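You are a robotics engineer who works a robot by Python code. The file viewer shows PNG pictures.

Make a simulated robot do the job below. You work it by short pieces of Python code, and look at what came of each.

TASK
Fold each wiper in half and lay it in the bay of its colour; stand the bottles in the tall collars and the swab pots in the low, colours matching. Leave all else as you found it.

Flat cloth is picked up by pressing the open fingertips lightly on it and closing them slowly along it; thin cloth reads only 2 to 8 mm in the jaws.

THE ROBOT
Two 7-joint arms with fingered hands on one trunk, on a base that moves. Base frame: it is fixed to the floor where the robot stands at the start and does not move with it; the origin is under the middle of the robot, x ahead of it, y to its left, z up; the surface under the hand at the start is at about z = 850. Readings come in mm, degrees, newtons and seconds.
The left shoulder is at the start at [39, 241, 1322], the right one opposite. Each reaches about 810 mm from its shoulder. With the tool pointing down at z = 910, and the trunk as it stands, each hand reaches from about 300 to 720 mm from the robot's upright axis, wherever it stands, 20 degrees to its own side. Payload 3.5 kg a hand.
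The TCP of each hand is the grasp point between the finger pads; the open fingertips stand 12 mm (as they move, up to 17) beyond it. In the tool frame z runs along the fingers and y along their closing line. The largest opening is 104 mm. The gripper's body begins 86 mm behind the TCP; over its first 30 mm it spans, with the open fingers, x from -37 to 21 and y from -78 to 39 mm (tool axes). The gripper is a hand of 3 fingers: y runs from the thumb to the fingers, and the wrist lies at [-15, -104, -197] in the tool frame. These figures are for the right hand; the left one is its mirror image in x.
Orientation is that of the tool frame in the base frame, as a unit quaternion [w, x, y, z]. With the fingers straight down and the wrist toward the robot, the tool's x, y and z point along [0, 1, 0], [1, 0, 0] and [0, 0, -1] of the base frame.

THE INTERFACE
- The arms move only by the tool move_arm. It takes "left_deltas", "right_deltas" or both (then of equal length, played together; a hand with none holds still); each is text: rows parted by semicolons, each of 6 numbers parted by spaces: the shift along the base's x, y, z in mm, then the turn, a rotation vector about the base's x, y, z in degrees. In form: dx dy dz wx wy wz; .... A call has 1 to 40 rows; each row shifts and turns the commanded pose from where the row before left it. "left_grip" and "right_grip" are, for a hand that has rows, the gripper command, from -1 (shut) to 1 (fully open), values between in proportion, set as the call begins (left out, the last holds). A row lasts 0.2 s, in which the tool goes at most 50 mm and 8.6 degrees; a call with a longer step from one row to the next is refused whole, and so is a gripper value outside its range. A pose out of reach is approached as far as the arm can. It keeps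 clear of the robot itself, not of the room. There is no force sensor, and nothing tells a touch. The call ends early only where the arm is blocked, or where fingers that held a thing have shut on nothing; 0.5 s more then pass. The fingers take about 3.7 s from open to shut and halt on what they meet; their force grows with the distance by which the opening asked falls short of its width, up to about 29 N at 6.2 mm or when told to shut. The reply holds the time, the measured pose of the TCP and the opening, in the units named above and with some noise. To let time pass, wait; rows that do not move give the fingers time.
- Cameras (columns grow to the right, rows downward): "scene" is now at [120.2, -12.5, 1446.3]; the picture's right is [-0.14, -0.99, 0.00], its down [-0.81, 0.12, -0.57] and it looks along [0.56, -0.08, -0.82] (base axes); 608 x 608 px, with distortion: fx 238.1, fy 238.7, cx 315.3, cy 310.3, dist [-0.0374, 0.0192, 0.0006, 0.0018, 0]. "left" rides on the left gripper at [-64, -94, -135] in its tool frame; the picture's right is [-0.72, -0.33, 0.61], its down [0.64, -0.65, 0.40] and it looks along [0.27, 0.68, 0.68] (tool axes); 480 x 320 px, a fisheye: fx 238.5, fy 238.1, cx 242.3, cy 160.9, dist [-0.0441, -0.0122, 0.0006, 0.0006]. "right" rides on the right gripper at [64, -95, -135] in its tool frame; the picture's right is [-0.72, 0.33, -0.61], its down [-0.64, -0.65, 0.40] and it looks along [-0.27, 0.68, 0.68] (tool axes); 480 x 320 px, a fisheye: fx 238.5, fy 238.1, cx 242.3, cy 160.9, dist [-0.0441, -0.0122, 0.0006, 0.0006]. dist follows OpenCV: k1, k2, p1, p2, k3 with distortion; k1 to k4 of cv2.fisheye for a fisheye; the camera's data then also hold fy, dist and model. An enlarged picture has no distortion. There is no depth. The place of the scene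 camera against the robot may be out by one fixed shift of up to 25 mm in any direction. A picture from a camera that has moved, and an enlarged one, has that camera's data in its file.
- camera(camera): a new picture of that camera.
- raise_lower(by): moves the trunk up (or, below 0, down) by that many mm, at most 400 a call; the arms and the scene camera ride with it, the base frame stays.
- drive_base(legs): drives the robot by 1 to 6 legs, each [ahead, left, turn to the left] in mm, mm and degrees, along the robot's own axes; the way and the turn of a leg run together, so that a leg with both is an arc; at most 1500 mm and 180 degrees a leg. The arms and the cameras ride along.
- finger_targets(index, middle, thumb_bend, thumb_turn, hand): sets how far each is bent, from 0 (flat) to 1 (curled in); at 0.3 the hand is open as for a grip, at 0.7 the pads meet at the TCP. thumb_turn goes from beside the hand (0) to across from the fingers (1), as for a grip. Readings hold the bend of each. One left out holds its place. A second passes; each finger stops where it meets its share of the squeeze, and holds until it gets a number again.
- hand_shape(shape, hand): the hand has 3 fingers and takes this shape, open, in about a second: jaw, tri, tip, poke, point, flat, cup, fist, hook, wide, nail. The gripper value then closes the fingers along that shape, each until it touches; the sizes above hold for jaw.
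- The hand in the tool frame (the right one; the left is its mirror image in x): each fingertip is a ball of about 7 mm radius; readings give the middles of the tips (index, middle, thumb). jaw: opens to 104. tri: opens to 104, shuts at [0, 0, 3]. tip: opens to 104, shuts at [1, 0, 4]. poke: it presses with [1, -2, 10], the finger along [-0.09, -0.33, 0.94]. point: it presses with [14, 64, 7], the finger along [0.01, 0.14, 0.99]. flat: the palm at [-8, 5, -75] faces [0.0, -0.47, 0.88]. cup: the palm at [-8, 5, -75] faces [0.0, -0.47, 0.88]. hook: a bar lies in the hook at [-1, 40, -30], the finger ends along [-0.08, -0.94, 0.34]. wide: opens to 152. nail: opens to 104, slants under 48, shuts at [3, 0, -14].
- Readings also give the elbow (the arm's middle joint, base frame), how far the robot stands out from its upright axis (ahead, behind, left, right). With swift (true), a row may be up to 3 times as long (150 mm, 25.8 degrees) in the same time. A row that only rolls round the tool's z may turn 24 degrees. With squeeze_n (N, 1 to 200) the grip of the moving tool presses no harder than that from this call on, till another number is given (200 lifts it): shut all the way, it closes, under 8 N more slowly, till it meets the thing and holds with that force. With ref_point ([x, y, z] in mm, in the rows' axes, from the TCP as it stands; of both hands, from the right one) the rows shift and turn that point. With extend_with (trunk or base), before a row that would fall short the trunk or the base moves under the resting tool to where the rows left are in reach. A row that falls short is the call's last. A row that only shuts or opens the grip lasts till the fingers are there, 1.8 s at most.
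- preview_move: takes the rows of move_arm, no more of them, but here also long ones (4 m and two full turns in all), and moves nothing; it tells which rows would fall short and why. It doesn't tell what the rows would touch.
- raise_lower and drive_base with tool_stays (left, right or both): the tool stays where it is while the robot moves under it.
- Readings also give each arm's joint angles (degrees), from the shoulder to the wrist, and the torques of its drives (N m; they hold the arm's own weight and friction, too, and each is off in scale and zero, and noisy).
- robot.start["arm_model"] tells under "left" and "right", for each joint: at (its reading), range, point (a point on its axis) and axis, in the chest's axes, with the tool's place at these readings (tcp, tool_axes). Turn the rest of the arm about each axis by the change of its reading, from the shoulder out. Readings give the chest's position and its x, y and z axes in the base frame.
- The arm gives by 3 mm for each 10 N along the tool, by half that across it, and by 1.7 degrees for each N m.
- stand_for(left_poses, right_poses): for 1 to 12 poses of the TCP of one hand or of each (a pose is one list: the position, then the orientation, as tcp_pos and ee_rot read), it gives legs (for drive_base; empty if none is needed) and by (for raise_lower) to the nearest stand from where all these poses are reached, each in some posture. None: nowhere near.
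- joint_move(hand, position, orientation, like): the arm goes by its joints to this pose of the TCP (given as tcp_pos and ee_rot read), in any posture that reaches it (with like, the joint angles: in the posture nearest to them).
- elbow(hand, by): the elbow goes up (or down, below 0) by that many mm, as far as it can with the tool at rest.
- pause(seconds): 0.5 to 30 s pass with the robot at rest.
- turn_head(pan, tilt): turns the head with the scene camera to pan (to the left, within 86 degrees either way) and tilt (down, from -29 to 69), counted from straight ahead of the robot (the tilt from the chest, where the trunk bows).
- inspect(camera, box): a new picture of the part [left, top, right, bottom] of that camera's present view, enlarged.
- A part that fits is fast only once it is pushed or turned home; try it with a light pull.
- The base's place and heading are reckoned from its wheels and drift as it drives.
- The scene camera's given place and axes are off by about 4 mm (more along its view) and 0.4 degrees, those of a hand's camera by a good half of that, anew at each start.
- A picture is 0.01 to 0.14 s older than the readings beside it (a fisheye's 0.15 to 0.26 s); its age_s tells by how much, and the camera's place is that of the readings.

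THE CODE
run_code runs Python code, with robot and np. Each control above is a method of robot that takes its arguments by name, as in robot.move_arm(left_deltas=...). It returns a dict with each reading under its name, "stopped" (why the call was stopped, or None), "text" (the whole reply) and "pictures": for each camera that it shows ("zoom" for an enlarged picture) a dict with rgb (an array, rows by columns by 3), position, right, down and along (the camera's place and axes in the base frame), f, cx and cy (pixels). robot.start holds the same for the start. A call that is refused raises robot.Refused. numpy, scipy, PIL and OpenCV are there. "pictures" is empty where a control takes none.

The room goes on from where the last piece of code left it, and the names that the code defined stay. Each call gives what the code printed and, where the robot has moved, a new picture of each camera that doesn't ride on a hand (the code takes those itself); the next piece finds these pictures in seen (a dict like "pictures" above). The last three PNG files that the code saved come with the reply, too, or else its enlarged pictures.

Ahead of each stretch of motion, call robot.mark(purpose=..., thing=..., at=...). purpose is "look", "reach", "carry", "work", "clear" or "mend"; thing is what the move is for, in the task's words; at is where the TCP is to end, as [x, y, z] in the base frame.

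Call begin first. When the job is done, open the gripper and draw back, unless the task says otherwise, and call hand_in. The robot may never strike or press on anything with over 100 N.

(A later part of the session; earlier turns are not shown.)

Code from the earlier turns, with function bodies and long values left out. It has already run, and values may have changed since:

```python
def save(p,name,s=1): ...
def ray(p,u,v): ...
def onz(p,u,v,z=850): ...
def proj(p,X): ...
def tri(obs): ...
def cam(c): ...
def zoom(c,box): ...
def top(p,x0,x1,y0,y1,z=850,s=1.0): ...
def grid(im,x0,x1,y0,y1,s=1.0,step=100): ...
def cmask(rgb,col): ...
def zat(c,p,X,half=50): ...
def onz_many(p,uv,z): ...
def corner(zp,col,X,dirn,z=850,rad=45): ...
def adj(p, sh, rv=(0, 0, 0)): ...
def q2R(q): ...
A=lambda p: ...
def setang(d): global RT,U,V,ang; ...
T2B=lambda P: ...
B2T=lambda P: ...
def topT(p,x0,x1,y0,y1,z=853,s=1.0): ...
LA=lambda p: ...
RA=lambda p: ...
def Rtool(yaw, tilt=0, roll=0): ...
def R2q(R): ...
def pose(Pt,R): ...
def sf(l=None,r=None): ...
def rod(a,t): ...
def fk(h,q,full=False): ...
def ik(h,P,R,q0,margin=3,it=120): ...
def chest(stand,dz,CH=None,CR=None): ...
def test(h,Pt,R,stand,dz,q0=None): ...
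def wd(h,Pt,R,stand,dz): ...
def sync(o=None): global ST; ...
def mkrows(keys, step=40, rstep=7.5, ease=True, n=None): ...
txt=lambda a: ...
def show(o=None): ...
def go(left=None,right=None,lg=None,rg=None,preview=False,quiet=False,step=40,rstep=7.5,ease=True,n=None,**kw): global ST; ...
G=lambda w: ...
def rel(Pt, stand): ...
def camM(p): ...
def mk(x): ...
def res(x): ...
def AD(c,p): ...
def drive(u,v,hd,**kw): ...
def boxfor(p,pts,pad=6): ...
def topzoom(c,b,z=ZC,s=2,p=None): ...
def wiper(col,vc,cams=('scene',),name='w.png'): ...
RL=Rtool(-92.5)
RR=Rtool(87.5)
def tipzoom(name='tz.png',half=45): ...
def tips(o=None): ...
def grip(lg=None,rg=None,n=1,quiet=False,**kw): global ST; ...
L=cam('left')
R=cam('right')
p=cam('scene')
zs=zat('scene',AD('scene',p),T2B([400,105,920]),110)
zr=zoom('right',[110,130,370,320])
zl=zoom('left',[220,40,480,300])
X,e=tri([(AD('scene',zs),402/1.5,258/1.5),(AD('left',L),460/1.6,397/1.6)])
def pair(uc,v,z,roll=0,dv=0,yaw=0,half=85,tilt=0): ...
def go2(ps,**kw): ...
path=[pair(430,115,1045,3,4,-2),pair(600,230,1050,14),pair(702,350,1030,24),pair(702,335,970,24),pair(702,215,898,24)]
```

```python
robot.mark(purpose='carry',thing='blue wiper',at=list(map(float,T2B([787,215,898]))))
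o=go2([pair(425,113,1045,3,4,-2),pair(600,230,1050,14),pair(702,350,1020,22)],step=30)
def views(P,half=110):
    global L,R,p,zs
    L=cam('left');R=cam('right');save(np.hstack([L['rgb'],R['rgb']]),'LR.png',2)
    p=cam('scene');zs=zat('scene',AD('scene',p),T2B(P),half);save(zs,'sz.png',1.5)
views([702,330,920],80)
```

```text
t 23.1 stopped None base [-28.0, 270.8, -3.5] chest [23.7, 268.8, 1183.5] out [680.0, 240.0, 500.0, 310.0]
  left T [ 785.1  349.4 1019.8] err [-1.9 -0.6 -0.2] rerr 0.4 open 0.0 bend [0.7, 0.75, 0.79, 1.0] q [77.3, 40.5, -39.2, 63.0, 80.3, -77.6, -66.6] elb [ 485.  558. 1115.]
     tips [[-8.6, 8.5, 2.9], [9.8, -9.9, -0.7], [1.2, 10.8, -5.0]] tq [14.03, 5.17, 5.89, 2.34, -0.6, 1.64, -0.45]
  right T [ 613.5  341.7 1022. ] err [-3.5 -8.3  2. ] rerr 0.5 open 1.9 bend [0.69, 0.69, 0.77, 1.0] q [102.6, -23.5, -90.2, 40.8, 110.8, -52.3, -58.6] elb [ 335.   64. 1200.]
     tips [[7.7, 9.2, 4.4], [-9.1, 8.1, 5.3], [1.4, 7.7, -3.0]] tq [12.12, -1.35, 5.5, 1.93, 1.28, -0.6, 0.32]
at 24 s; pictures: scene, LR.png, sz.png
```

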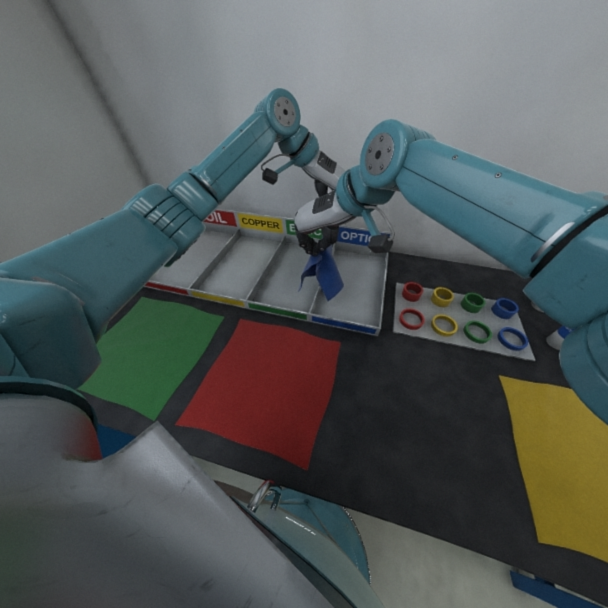

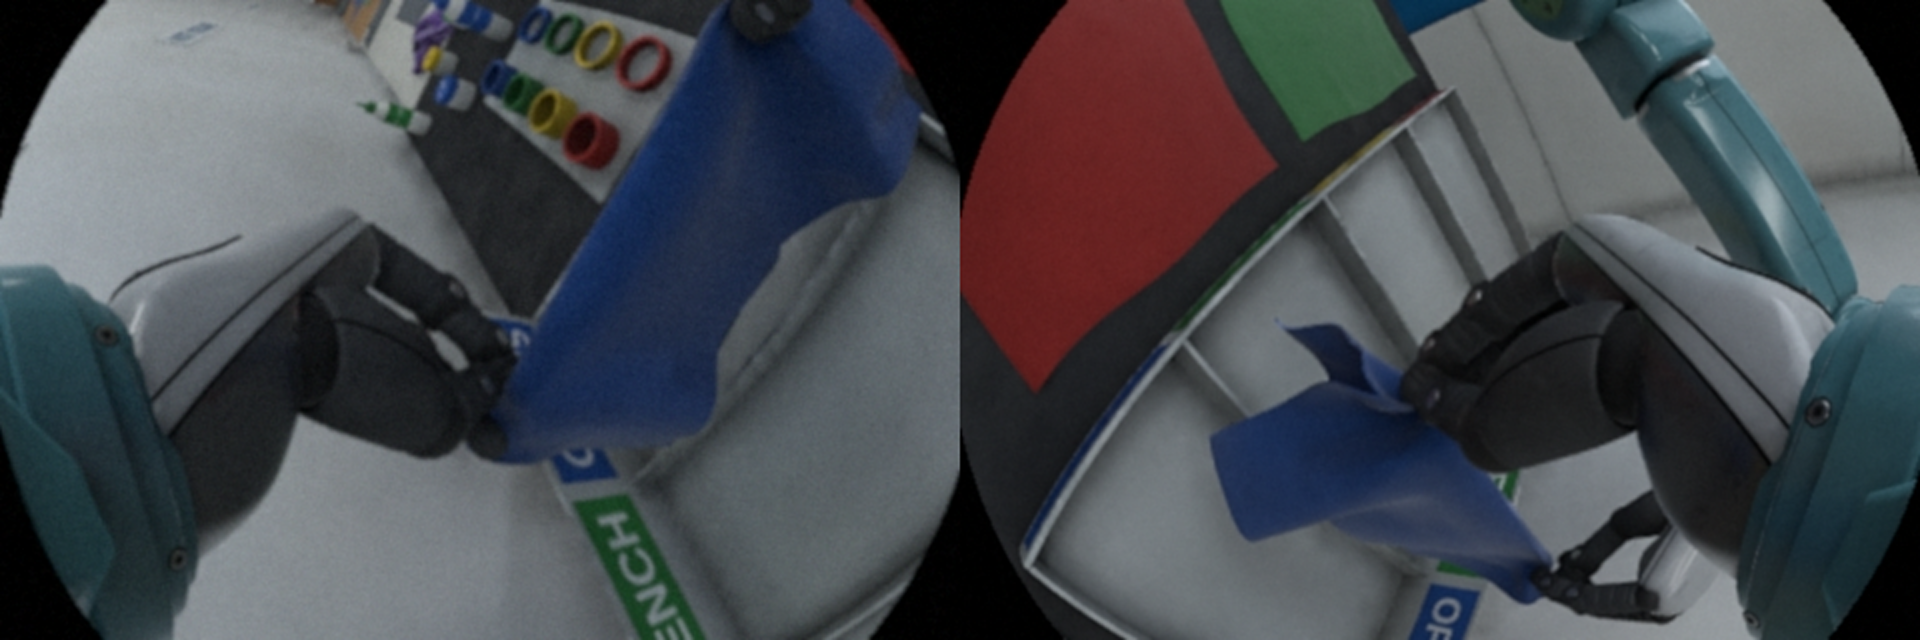

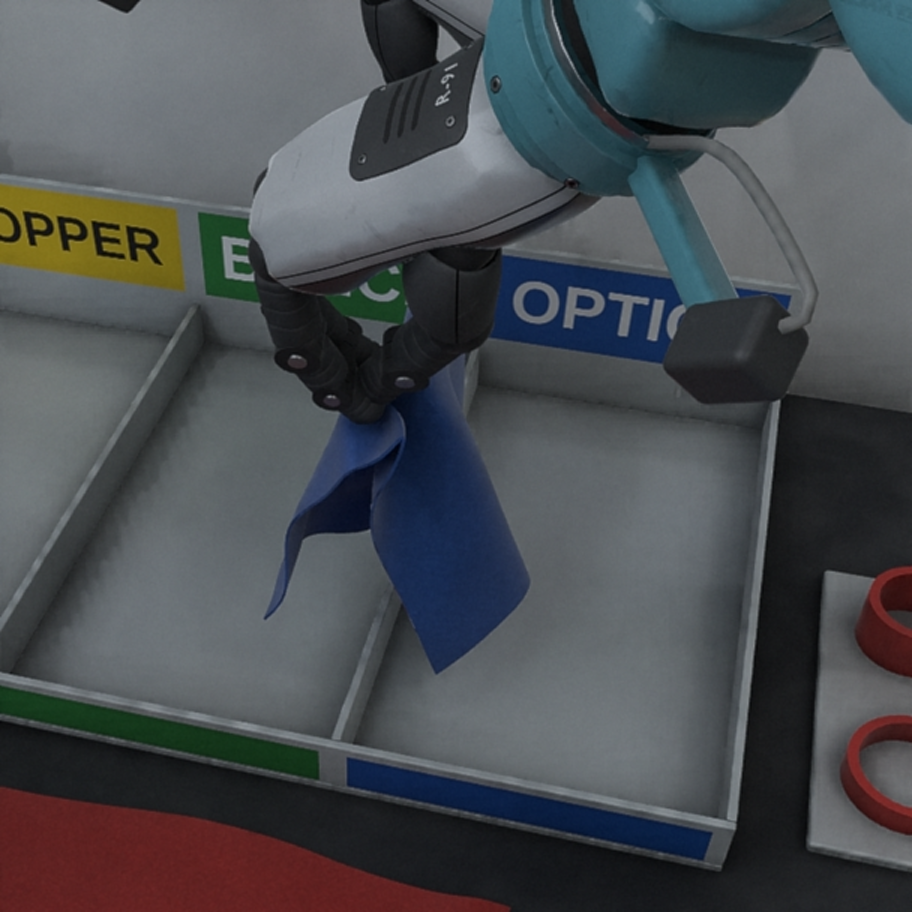

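```python
for n,a,b in(('R corner',(437,672),(250,438)),('R bulge',(528,590),(290,540)),('L corner',(265,617),(316,319)),('L bulge',(300,535),(372,325))):
    X,e=tri([(AD('scene',zs),a[0]/1.5,a[1]/1.5),(AD('right',R),b[0]/2,b[1]/2)]);print(n,B2T(X).round(),np.round(e,1))
for u,v in((895,190),(780,245),(718,355),(710,425),(640,443)):
    o,d=ray(AD('left',L),u/2,v/2);print((u,v),[B2T(o+d*(z-o[2])/d[2]).round().tolist() for z in(915,900)])
for u,v in((330,525),(400,545),(500,565)):
    o,d=ray(AD('right',R),u/2,v/2);print((u,v),[B2T(o+d*(z-o[2])/d[2]).round().tolist() for z in(915,900)])
for n,(u,v),z in(('FRtop',(728,826),884),('BRtop',(776,403),884),('divF',(340,742),884),('div2B',(197,308),884),('floorB',(620,412),853)):
    print(n,B2T(onz(AD('scene',zs),u/1.5,v/1.5,z)).round(1))
print(B2T(tri([(AD('scene',zs),340/1.5,742/1.5),(AD('right',R),218/2,340/2)])[0]),B2T(tri([(AD('scene',zs),728/1.5,826/1.5),(AD('right',R),68/2,565/2)])[0]))
```

```text
R corner [611. 320. 882.] [2.2 2.2]
R bulge [672. 289. 880.] [0.1 0.1]
L corner [586. 385. 921.] [0.7 0.7]
L bulge [587. 370. 971.] [2.1 2.1]
(895, 190) [[624.0, 379.0, 915.0], [620.0, 374.0, 900.0]]
(780, 245) [[682.0, 344.0, 915.0], [683.0, 336.0, 900.0]]
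(718, 355) [[743.0, 353.0, 915.0], [748.0, 346.0, 900.0]]
(710, 425) [[769.0, 375.0, 915.0], [776.0, 370.0, 900.0]]
(640, 443) [[809.0, 353.0, 915.0], [818.0, 347.0, 900.0]]
(330, 525) [[666.0, 305.0, 915.0], [677.0, 309.0, 900.0]]
(400, 545) [[723.0, 323.0, 915.0], [738.0, 328.0, 900.0]]
(500, 565) [[844.0, 363.0, 915.0], [869.0, 371.0, 900.0]]
FRtop [556.9 191.1 884. ]
BRtop [835.8 188.6 884. ]
divF [560.2 348.  884. ]
div2B [844.  507.5 884. ]
floorB [850.8 267.  853. ]
[561.45020434 348.46837923 882.62097397] [564.01029376 190.07246709 874.81598525]
at 24 s; pictures: none, as the robot has not moved
```

```python
path=[pair(702,372,1005,20,tilt=16),pair(702,352,985,20,tilt=16),pair(702,305,958,20,tilt=14)]
o=go2(path+[pair(702,265,927,20,tilt=12),pair(702,232,898,20,tilt=10)],preview=True,step=14)
if 'every row' in o['text']:
    o=go2(path,step=14,rstep=4);views([702,300,890],75)
```

```text
16 rows: every row is in reach
left fingertips at the last pose, as now bent (base frame): [[682.0, 442.0, 891.0], [692.0, 462.0, 904.0], [689.0, 439.0, 901.0]]
right fingertips at the last pose, as now bent (base frame): [[512.0, 400.0, 895.0], [529.0, 403.0, 900.0], [517.0, 398.0, 904.0]]
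t 27.7 stopped None base [-28.0, 270.9, -3.5] chest [23.4, 269.2, 1184.0] out [700.0, 240.0, 440.0, 300.0]
  left T [785.3 305.  958.2] err [-1.7 -0.   0.2] rerr 0.6 open 0.0 bend [0.7, 0.75, 0.79, 1.0] q [80.0, 29.2, -48.6, 54.3, 67.6, -77.8, -63.1] elb [ 497.  497. 1113.]
     tips [[-8.6, 8.5, 2.9], [9.8, -9.9, -0.7], [1.2, 10.8, -5.0]] tq [15.82, 3.07, 4.95, 3.5, -0.99, 1.49, -0.28]
  right T [613.5 297.6 960.3] err [-3.5 -7.4  2.3] rerr 0.5 open 1.9 bend [0.69, 0.69, 0.78, 1.0] q [88.3, -8.9, -85.5, 52.7, 113.5, -43.9, -68.5] elb [ 333.  -12. 1132.]
     tips [[7.7, 9.2, 4.4], [-9.1, 8.1, 5.3], [1.4, 7.7, -3.0]] tq [13.31, -3.55, 5.39, 2.65, 1.22, -0.91, 0.35]
at 28 s; pictures: scene, LR.png, sz.png
```

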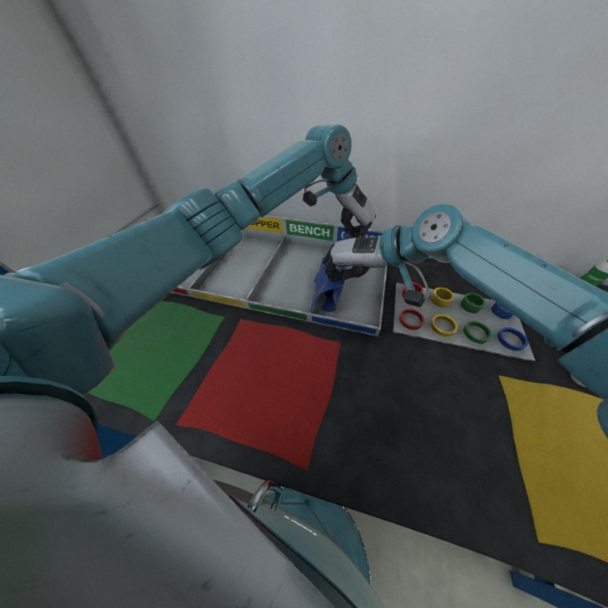

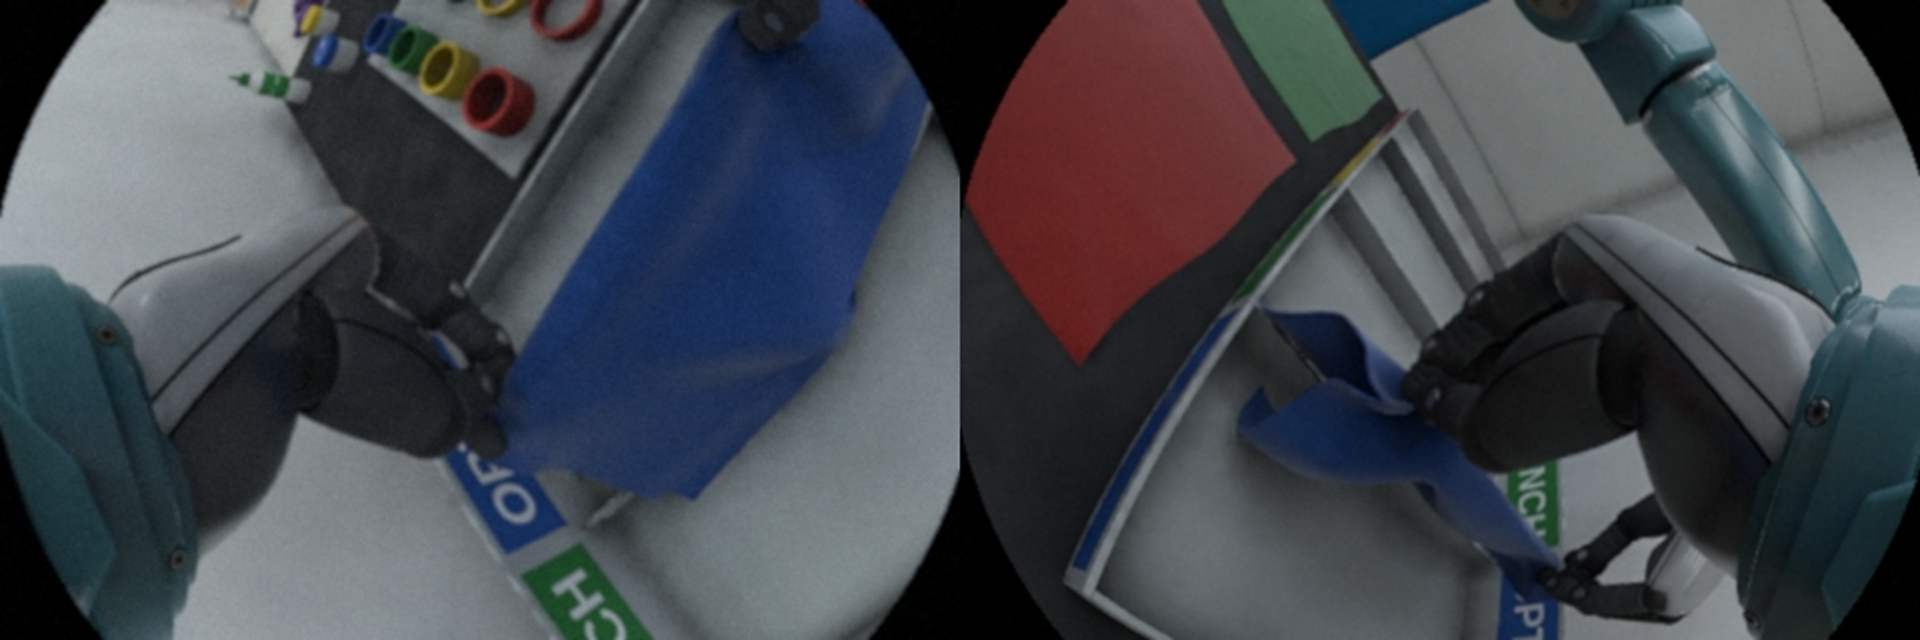

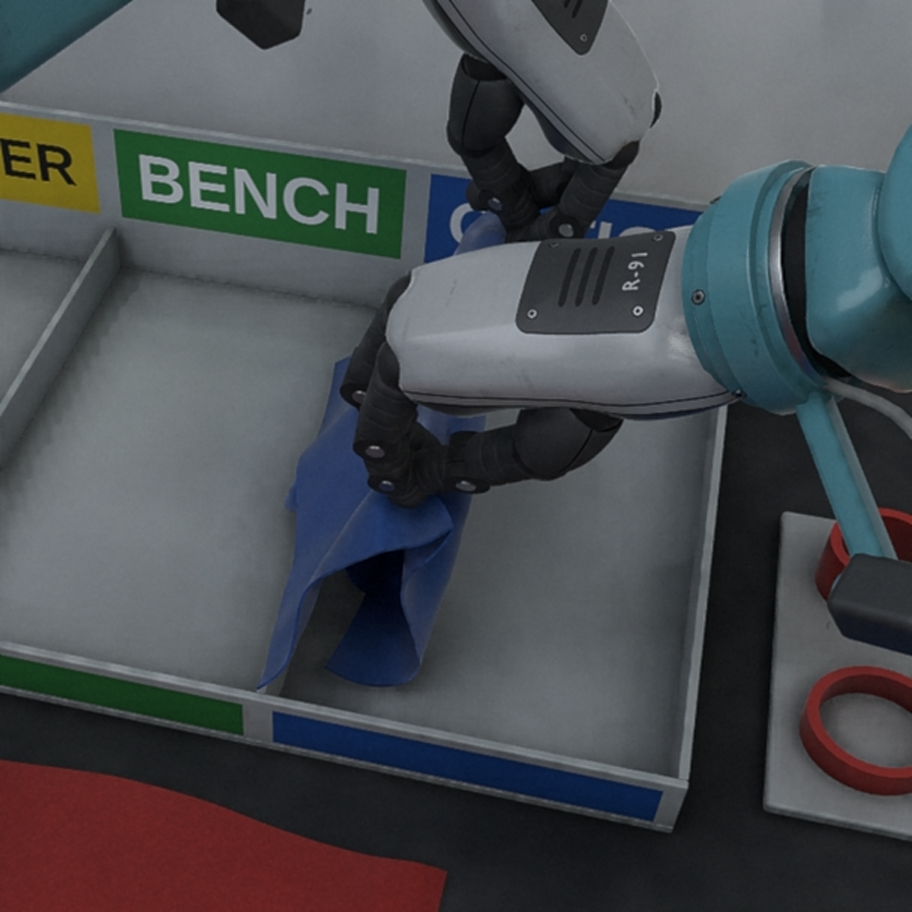

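```python
sync()
o=go2([pair(702,262,927,20,3,tilt=12),pair(702,222,899,20,4,tilt=10)],step=14,rstep=4);tips();views([702,270,870],70)
```

```text
t 29.9 stopped None base [-28.0, 270.9, -3.5] chest [23.6, 269.0, 1183.4] out [730.0, 240.0, 380.0, 300.0]
  left T [787.4 222.1 898.4] err [ 0.4  0.1 -0.6] rerr 0.1 open 0.0 bend [0.7, 0.75, 0.79, 1.0] q [78.3, 16.5, -49.1, 39.7, 65.2, -65.9, -66.3] elb [ 491.  431. 1097.]
     tips [[-8.6, 8.5, 2.9], [9.8, -11.6, -2.1], [1.2, 10.8, -5.0]] tq [17.36, 2.76, 4.48, 3.95, -0.6, 1.43, -0.18]
  right T [616.4 225.8 899. ] err [-0.6 -0.2  0. ] rerr 0.3 open 1.9 bend [0.69, 0.69, 0.77, 1.0] q [83.6, -1.9, -87.0, 53.2, 113.8, -45.4, -77.9] elb [ 321.  -46. 1105.]
     tips [[7.7, 9.2, 4.4], [-9.1, 8.1, 5.3], [1.4, 7.7, -3.0]] tq [13.0, -3.32, 5.34, 2.32, 1.03, -0.84, 0.24]
left [[780.3, 214.7, 891.3], [795.9, 232.6, 905.7], [786.8, 210.6, 901.5]] rot err tool [0.06 0.07 0.1 ]
right [[610.7, 236.0, 893.9], [626.7, 234.2, 898.6], [614.0, 233.0, 902.6]] rot err tool [-0.13 -0.05 -0.25]
at 31 s; pictures: scene, LR.png, sz.png
```

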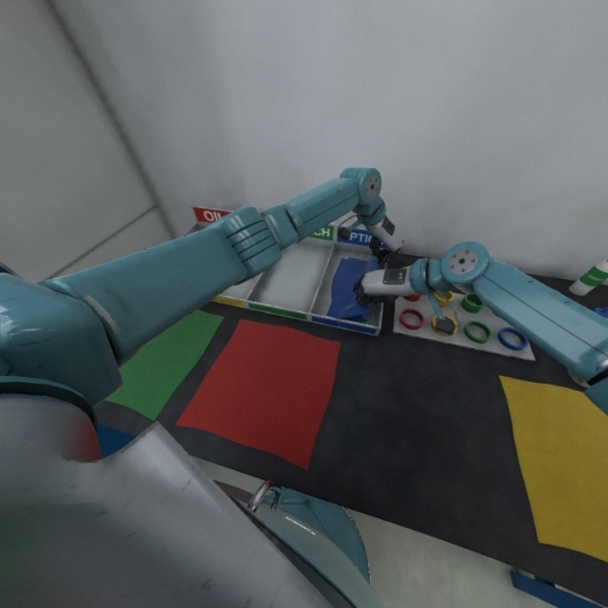

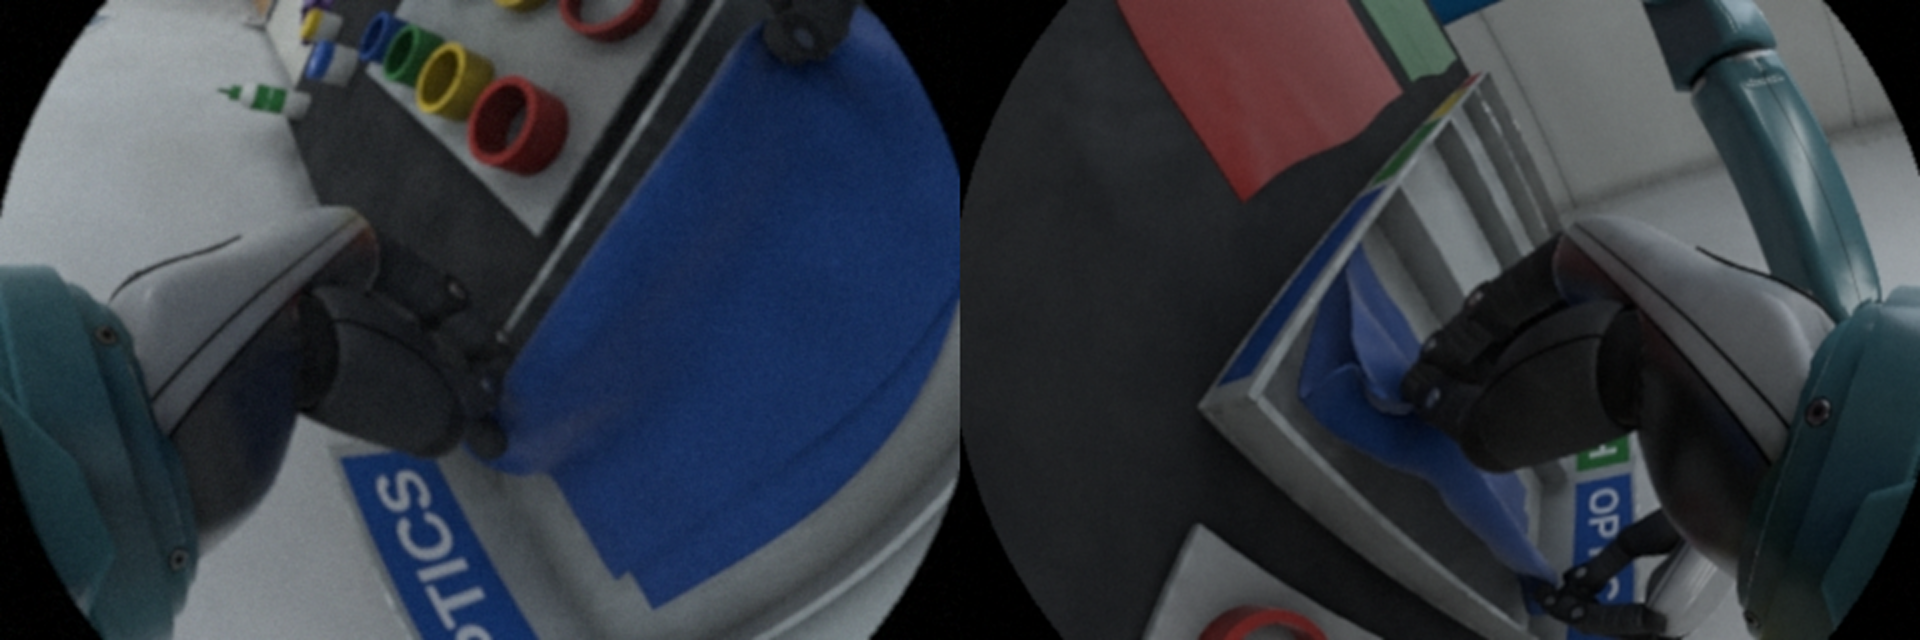

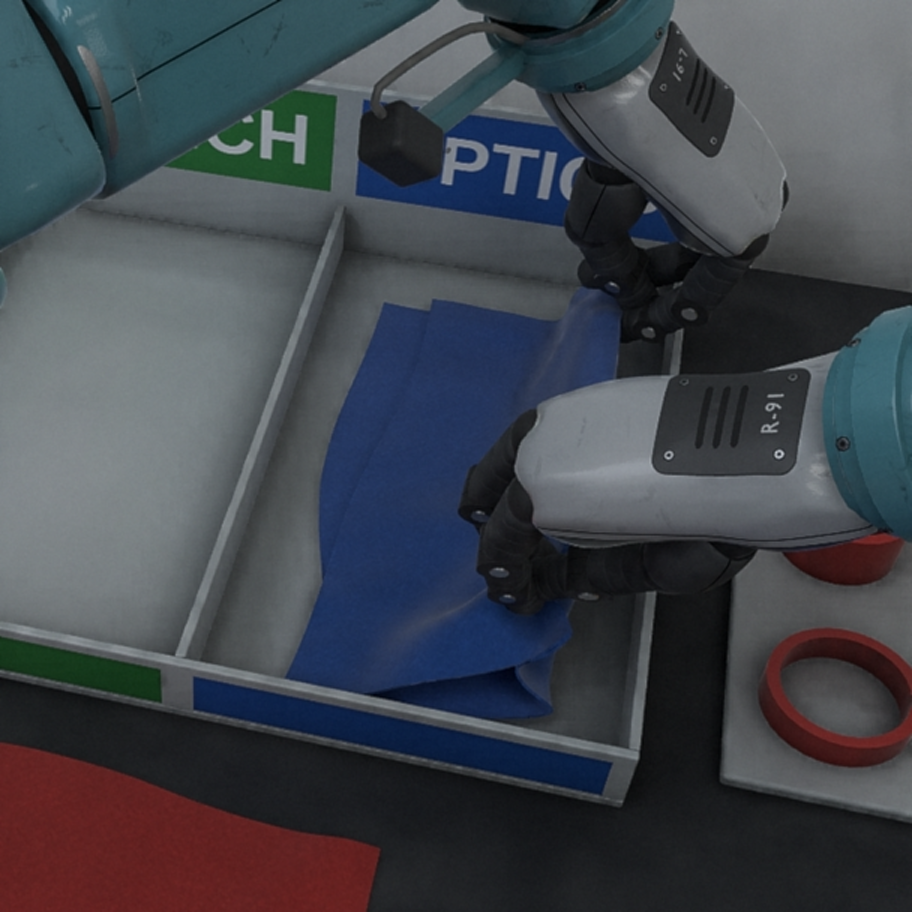

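```python
b=(530,880,150,400);save(grid(topT(AD('scene',zs),*b,z=856,s=2.5),*b,s=2.5,step=50),'bay.png')
for n,uv in dict(botFL=(385,304),topFL=(433,299),mid=(320,500),cross=(323,580),NL=(287,678),botNR=(552,712),floorL=(205,660),floorBL=(345,250)).items():
    print(n,B2T(onz(AD('scene',zs),uv[0]/1.5,uv[1]/1.5,856)).round())
for n,a,b_ in(('botFL',(385,304),(653,608)),('topFL',(433,299),(617,578))):
    print(n,B2T(tri([(AD('scene',zs),a[0]/1.5,a[1]/1.5),(AD('left',L),b_[0]/2,b_[1]/2)])[0]).round(1))
save(zoom('right',[130,100,320,290]),'zr.png',2)
```

```text
botFL [815. 320. 856.]
topFL [824. 299. 856.]
mid [679. 323. 856.]
cross [635. 312. 856.]
NL [583. 315. 856.]
botNR [592. 217. 856.]
floorL [584. 347. 856.]
floorBL [852. 346. 856.]
botFL [818.9 320.6 852.8]
topFL [822.2 298.7 857.3]
at 33 s; pictures: bay.png, zr.png
```

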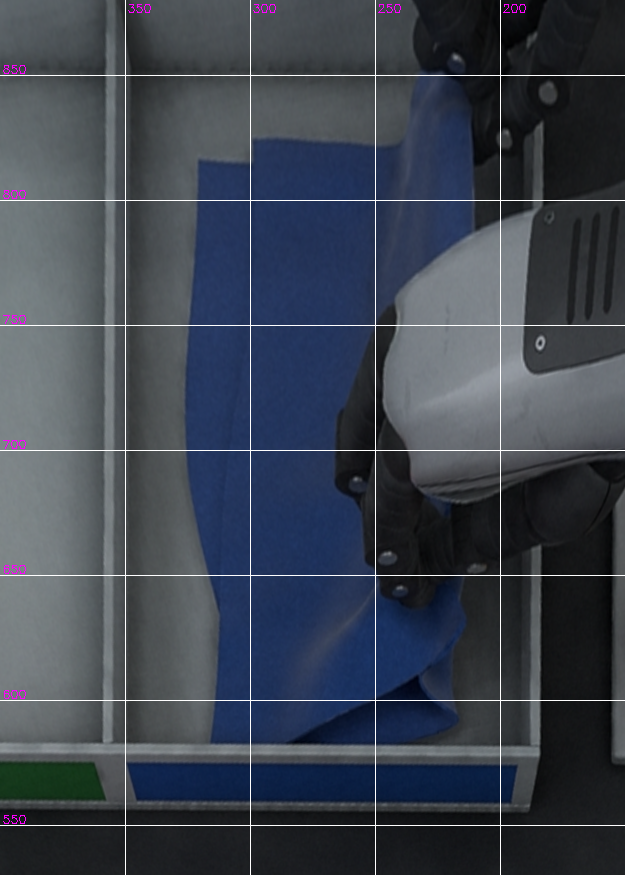

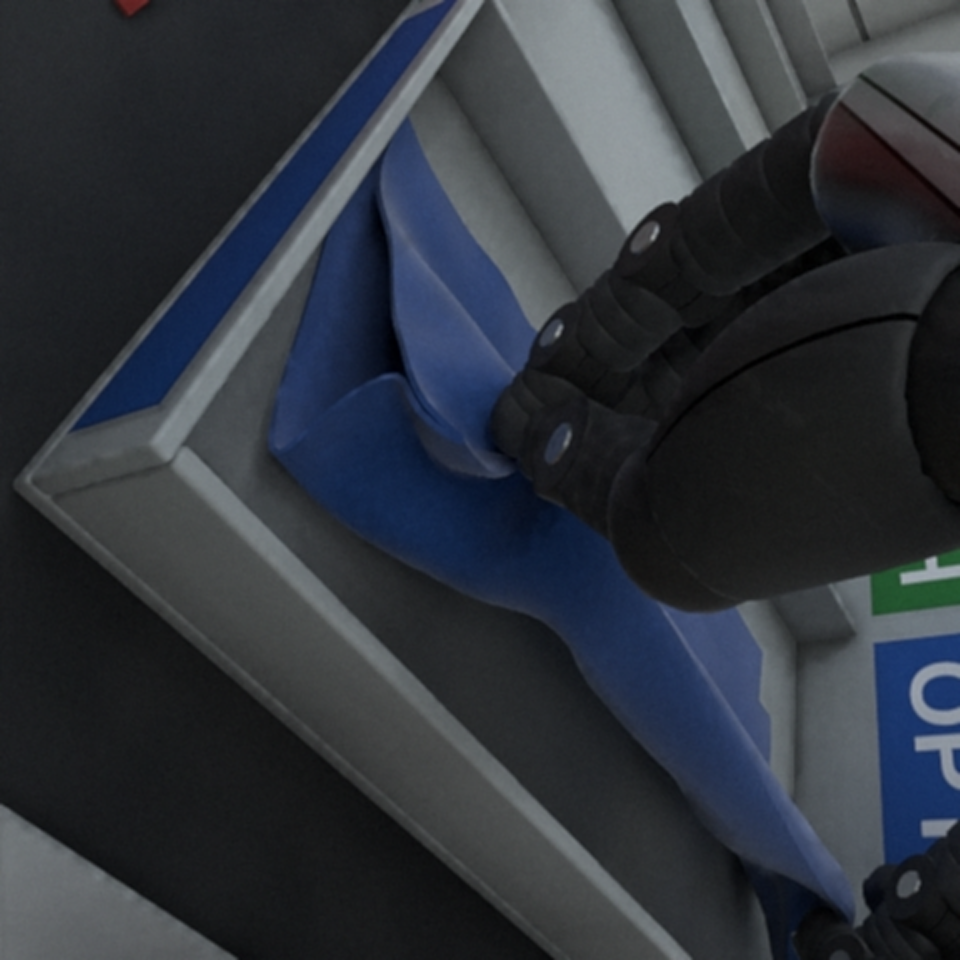

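```python
robot.mark(purpose='clear',thing='blue wiper',at=list(map(float,T2B([775,222,960]))))
o=go2([pair(702,219,907,20,2,tilt=10)],n=8,ease=False,lg=G(44),rg=G(44))
o=go2([pair(695,219,965,18,2,tilt=6)],step=20,quiet=True);views([702,270,870],70)
```

```text
t 34.8 stopped None base [-28.0, 270.9, -3.5] chest [23.6, 268.9, 1183.4] out [740.0, 240.0, 380.0, 290.0]
  left T [788.5 218.6 905.9] err [ 1.5 -0.4 -1.1] rerr 0.3 open 44.4 bend [0.53, 0.53, 0.53, 1.0] q [79.2, 16.0, -49.1, 39.2, 65.1, -66.3, -66.1] elb [ 492.  429. 1101.]
     tips [[-5.9, 28.7, 4.2], [11.6, 28.7, 3.9], [0.4, -30.6, 3.0]] tq [15.98, 1.18, 4.18, 3.8, 0.13, 0.27, 0.02]
  right T [614.8 220.6 906.5] err [-2.2 -0.4 -0.5] rerr 0.4 open 44.0 bend [0.53, 0.53, 0.53, 1.0] q [84.3, -0.6, -86.8, 55.1, 113.5, -45.9, -76.8] elb [ 321.  -53. 1109.]
     tips [[6.2, 28.7, 4.1], [-11.0, 28.7, 3.9], [0.3, -30.2, 3.0]] tq [14.65, -1.7, 6.3, 0.96, 0.55, 0.4, -0.01]
at 36 s; pictures: scene, LR.png, sz.png
```

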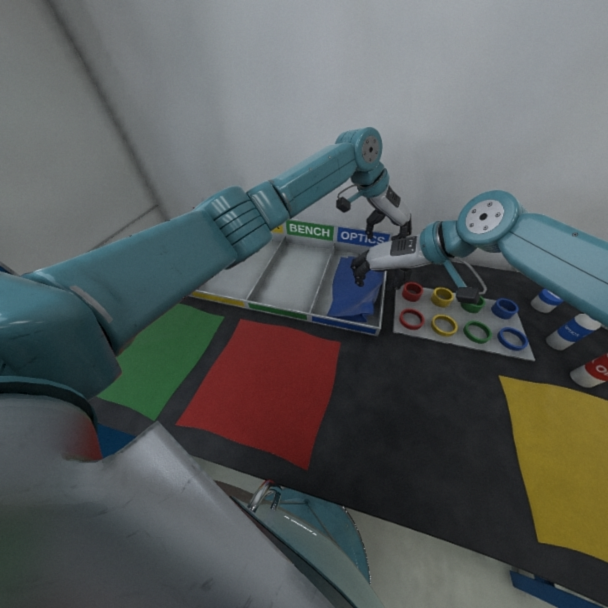

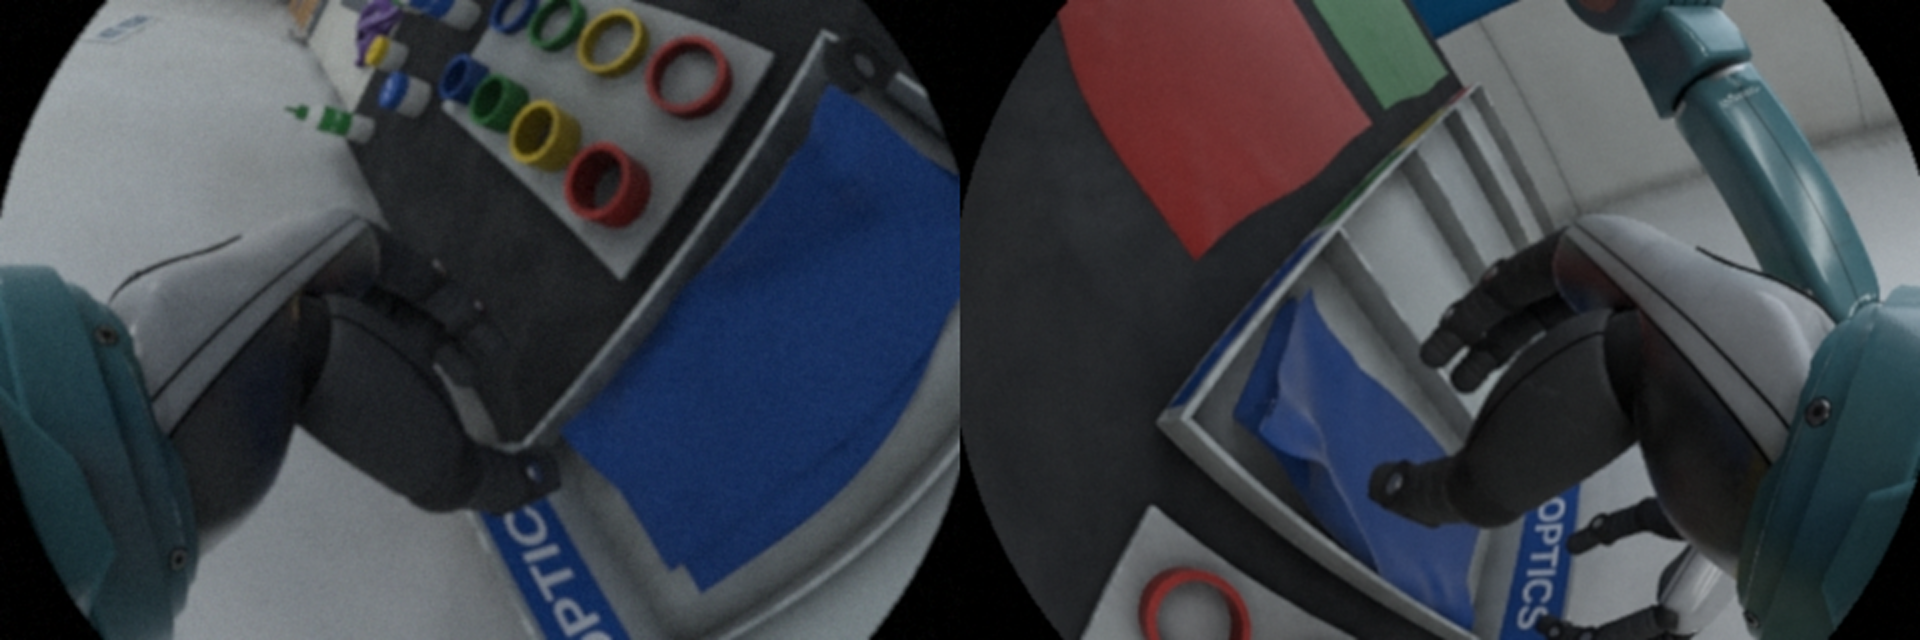

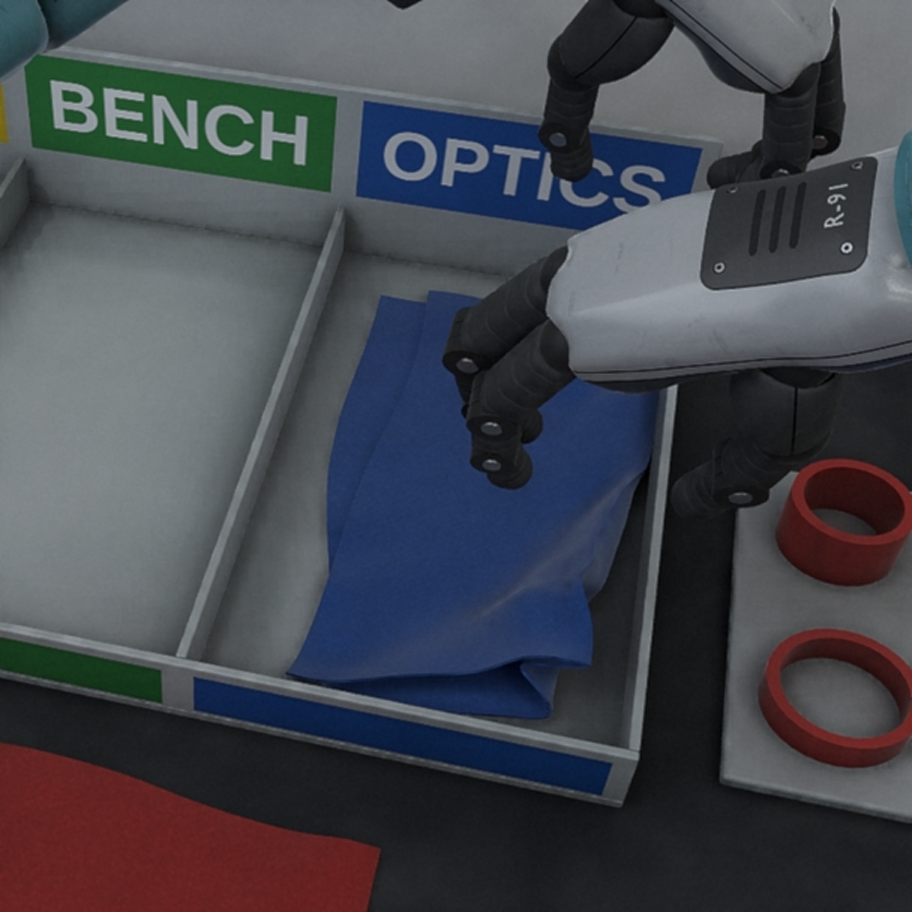

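```python
sync()
QL=[80,29,-48,54,67,-78,-63];QR=[88,-9,-85,52,113,-44,-68]
def chk(ps,stand,ql=QL,qr=QR):
    o=[]
    for l,r_ in ps:
        a=test('left',l[0],l[1],stand,0,ql);b=test('right',r_[0],r_[1],stand,0,qr)
        o.append('L %.0f e%.0f elb v%.0f | R %.0f e%.0f j2 %.0f'%(wd('left',*l,stand,0),a[1],a[2][1],wd('right',*r_,stand,0),b[1],b[0][1]))
    return '  ||  '.join(o)
def pair(uc,v,z,roll=0,dv=0,yaw=0,half=85,tilt=0,rollR=None,halfR=None):
    return ([uc+half,v,z],Rtool(-90+yaw,-tilt,roll)),([uc-(halfR or half),v+dv,z],Rtool(90+yaw,tilt,-(roll if rollR is None else rollR)))
for hd in(-8,-11,-14,-17):
  for ro,rr in((22,12),(26,16)):
    print(hd,ro,rr,chk([pair(704,850,1005,ro,tilt=18,rollR=rr,half=90,halfR=97),pair(704,710,899,ro,tilt=10,rollR=rr,half=90,halfR=97)],(50,660,hd)))
for hd in(-11,-14):
    print(hd,chk([pair(399,393,860,0,half=90,halfR=97),pair(399,393,1000,0,half=90,halfR=97)],(50,660,hd),[58,22,-60,100,60,-69,-10],[45,36,-56,126,75,-80,-35]))
```

```text
-8 22 12 L 582 e0 elb v904 | R 568 e0 j2 -19  ||  L 596 e11 elb v824 | R 531 e0 j2 3
-8 26 16 L 569 e0 elb v941 | R 556 e0 j2 -16  ||  L 584 e1 elb v833 | R 519 e0 j2 6
-11 22 12 L 570 e0 elb v935 | R 580 e12 j2 -20  ||  L 584 e0 elb v830 | R 544 e0 j2 -2
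-11 26 16 L 557 e0 elb v956 | R 568 e5 j2 -20  ||  L 572 e0 elb v874 | R 531 e0 j2 0
-14 22 12 L 559 e0 elb v950 | R 592 e27 j2 -20  ||  L 571 e0 elb v872 | R 556 e0 j2 -9
-14 26 16 L 546 e0 elb v967 | R 580 e21 j2 -20  ||  L 559 e0 elb v892 | R 544 e0 j2 -5
-17 22 12 L 548 e0 elb v961 | R 603 e42 j2 -20  ||  L 559 e0 elb v888 | R 568 e0 j2 -16
-17 26 16 L 535 e0 elb v976 | R 592 e37 j2 -20  ||  L 547 e0 elb v904 | R 556 e0 j2 -11
-11 L 529 e0 elb v756 | R 299 e0 j2 69  ||  L 514 e0 elb v749 | R 273 e0 j2 69
-14 L 517 e0 elb v761 | R 310 e0 j2 63  ||  L 502 e0 elb v751 | R 284 e0 j2 62
at 36 s; pictures: none, as the robot has not moved
```

```python
stand=(50,660,-10)
pl,dy=rel([490,391,965],stand);pr,_=rel([303,399,965],stand);print(pl,pr,dy)
robot.mark(purpose='reach',thing='red wiper',at=list(map(float,T2B([490,391,860]))))
mid=pair(560,130,985,10,half=90,halfR=90,yaw=-4)
kw=dict(left=[mid[0],(pl,Rtool(-92+dy,-1.5))],right=[mid[1],(pr,Rtool(88+dy,-1.5))])
o=go(**kw,preview=True)
if 'every row' in o['text']:
    o=go(**kw,lg=G(50),rg=G(50))
    views([702,270,870],70);save(R,'R.png',2)
    Zc2=zoom('scene',[0,200,260,460])
```

```text
[436.23898094 -76.28802699 965.        ] [253.71901331 -34.82163797 965.        ] -10.350000000000001
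13 rows: every row is in reach
left fingertips at the last pose, as now bent (base frame): [[436.0, 24.0, 960.0], [453.0, 25.0, 960.0], [438.0, 84.0, 963.0]]
right fingertips at the last pose, as now bent (base frame): [[245.0, 68.0, 960.0], [262.0, 69.0, 960.0], [255.0, 10.0, 963.0]]
t 39.1 stopped None base [-28.0, 270.9, -3.5] chest [24.0, 269.1, 1183.0] out [530.0, 240.0, 300.0, 600.0]
  left T [436.8 -76.1 964.8] err [ 0.6  0.2 -0.2] rerr 0.5 open 49.6 bend [0.51, 0.51, 0.51, 1.0] q [86.8, -10.6, -74.8, 61.7, 79.6, -65.2, -13.9] elb [ 443.  292. 1129.]
     tips [[-6.1, 32.0, 4.3], [11.2, 32.2, 3.9], [-0.3, -32.8, 3.2]] tq [12.72, -0.83, 6.41, 2.94, 0.03, 0.51, -0.01]
  right T [253.6 -34.9 964.9] err [-0.1 -0.1 -0.1] rerr 0.5 open 49.6 bend [0.51, 0.51, 0.51, 1.0] q [103.8, 80.2, -99.6, 138.3, 112.9, -59.9, -47.6] elb [   8. -284. 1183.]
     tips [[6.0, 33.1, 4.1], [-10.5, 32.2, 3.4], [-0.3, -33.3, 3.0]] tq [5.84, -0.69, 5.67, 0.18, 0.51, 0.27, 0.01]
at 39 s; pictures: scene, LR.png, sz.png, R.png
```

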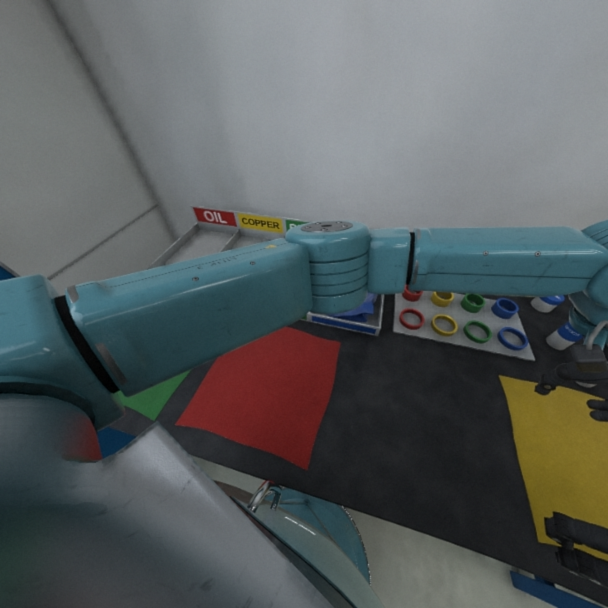

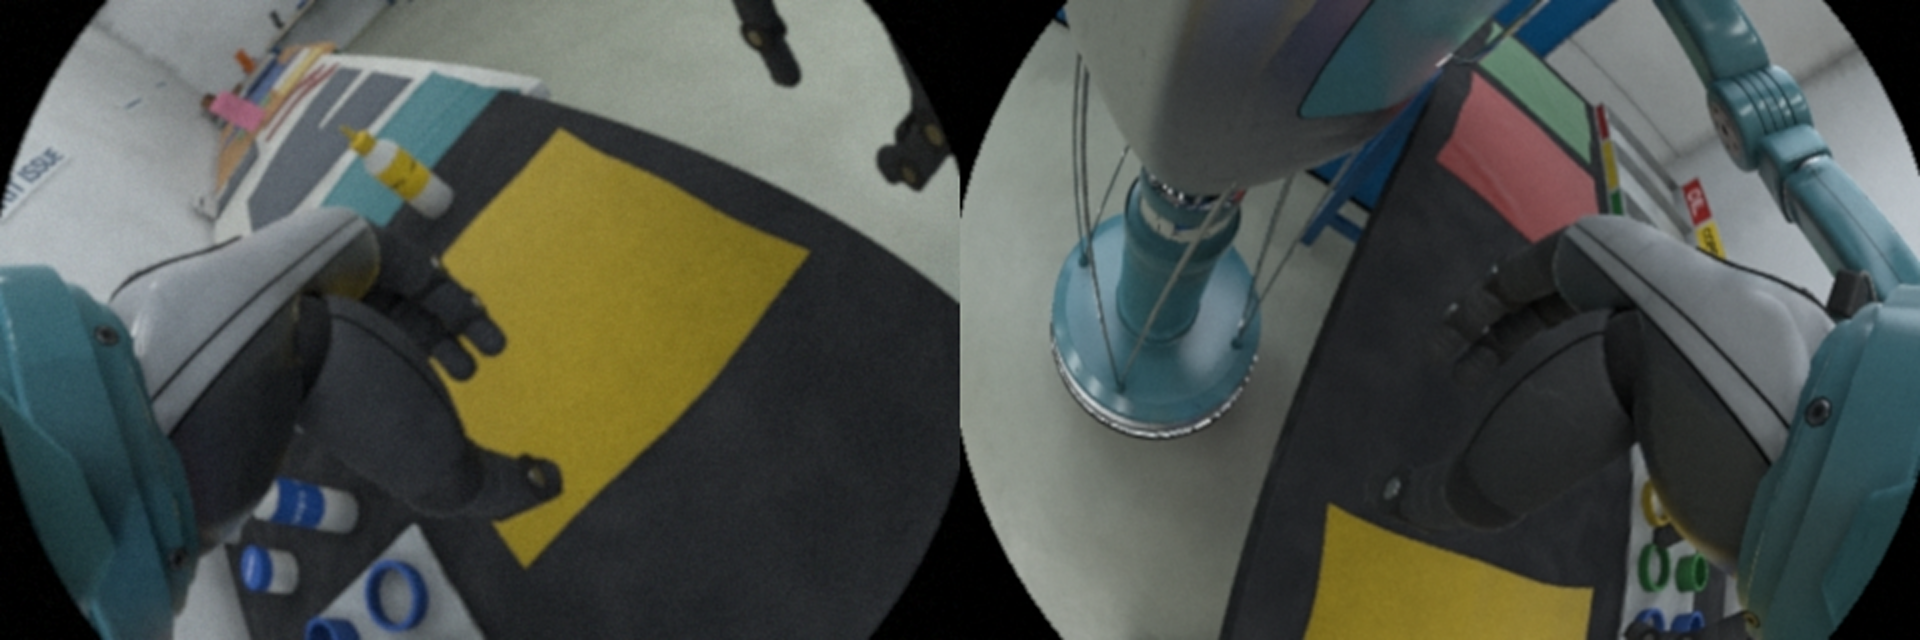

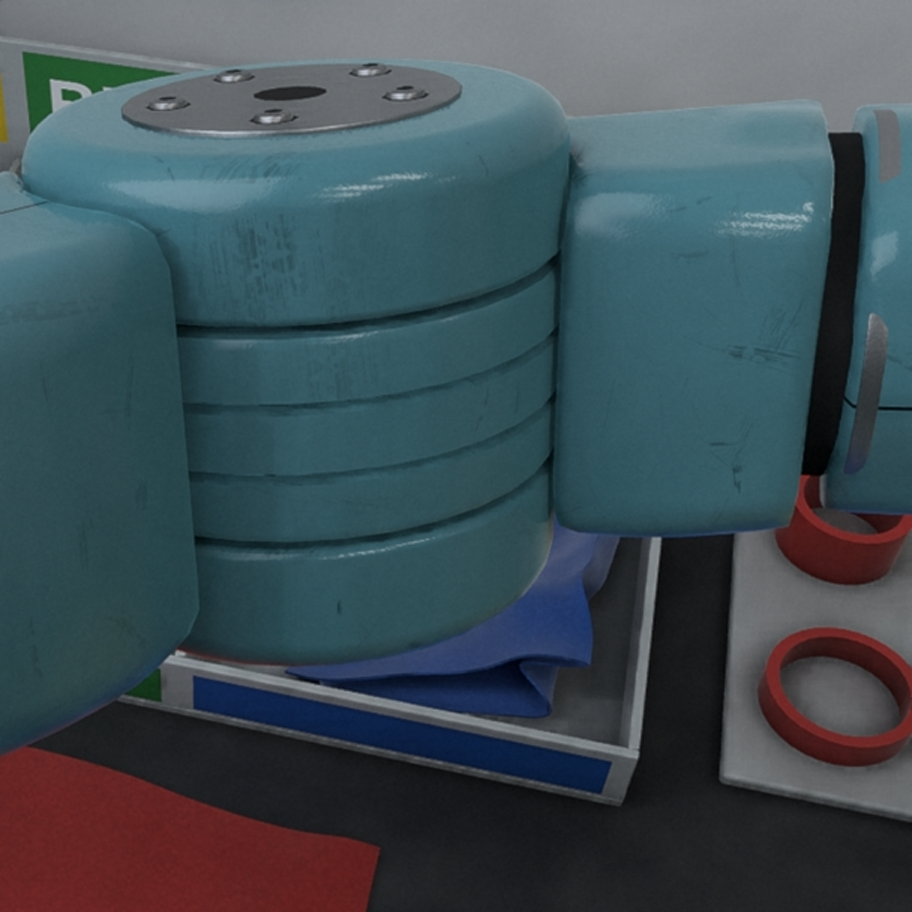

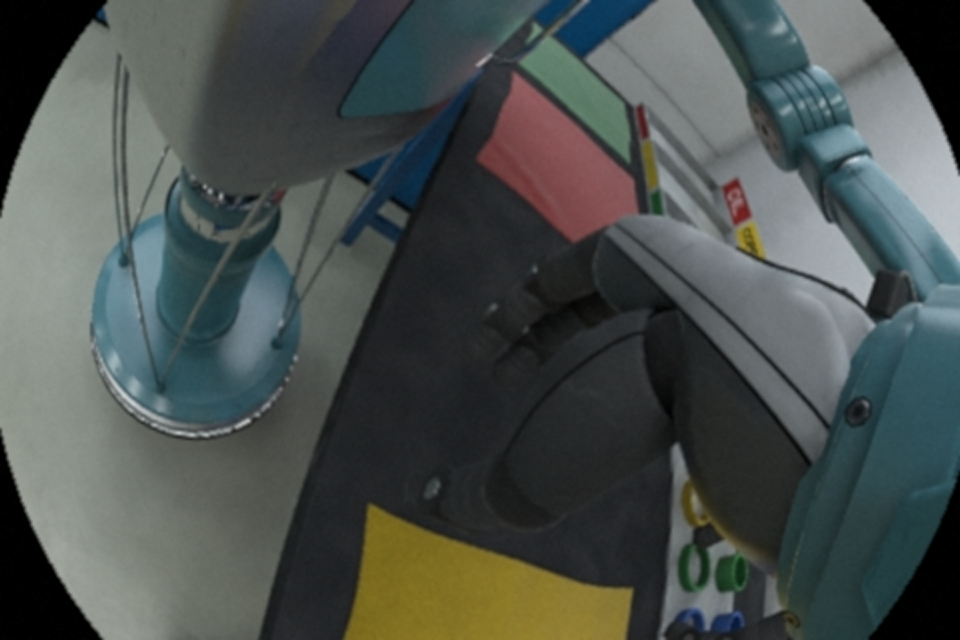

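```python
zr=zoom('right',[145,60,225,140]);save(zr,'zr.png',1.5)
for n,uv in dict(leg1=(342,241),leg2=(352,247),cab1=(347,172),cab2=(412,211),cab0=(97,22)).items():
    print(n,B2T(onz(AD('right',R),uv[0]/2,uv[1]/2,0)).round())
for uv in((584,55),(650,3)):
    o_,d=ray(AD('right',R),uv[0]/2,uv[1]/2);o_=B2T(o_);d=B2T(d);print([(o_+d*(v-o_[1])/d[1]).round().tolist() for v in(1000,1080,1200)])
for uv in((92,330),(130,415),(200,438),(270,410),(300,340)):
    print([ (B2T(onz(AD('right',R),uv[0]/2,uv[1]/2,z))-[51.7,266.9,0]).round().tolist() for z in(50,150,250)])
```

```text
leg1 [284. 809.   0.]
leg2 [320. 810.   0.]
cab1 [ 183. 1074.    0.]
cab2 [ 448. 1088.    0.]
cab0 [-1130.  1082.     0.]
[[445.0, 1000.0, 822.0], [465.0, 1080.0, 802.0], [495.0, 1200.0, 771.0]]
[[448.0, 1000.0, 1040.0], [468.0, 1080.0, 1036.0], [498.0, 1200.0, 1029.0]]
[[-231.0, -98.0, 50.0], [-198.0, -124.0, 150.0], [-164.0, -151.0, 250.0]]
[[-50.0, -213.0, 50.0], [-34.0, -229.0, 150.0], [-18.0, -244.0, 250.0]]
[[119.0, -176.0, 50.0], [119.0, -195.0, 150.0], [119.0, -214.0, 250.0]]
[[244.0, -37.0, 50.0], [232.0, -70.0, 150.0], [220.0, -102.0, 250.0]]
[[244.0, 161.0, 50.0], [232.0, 109.0, 150.0], [220.0, 58.0, 250.0]]
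at 39 s; pictures: zr.png
```

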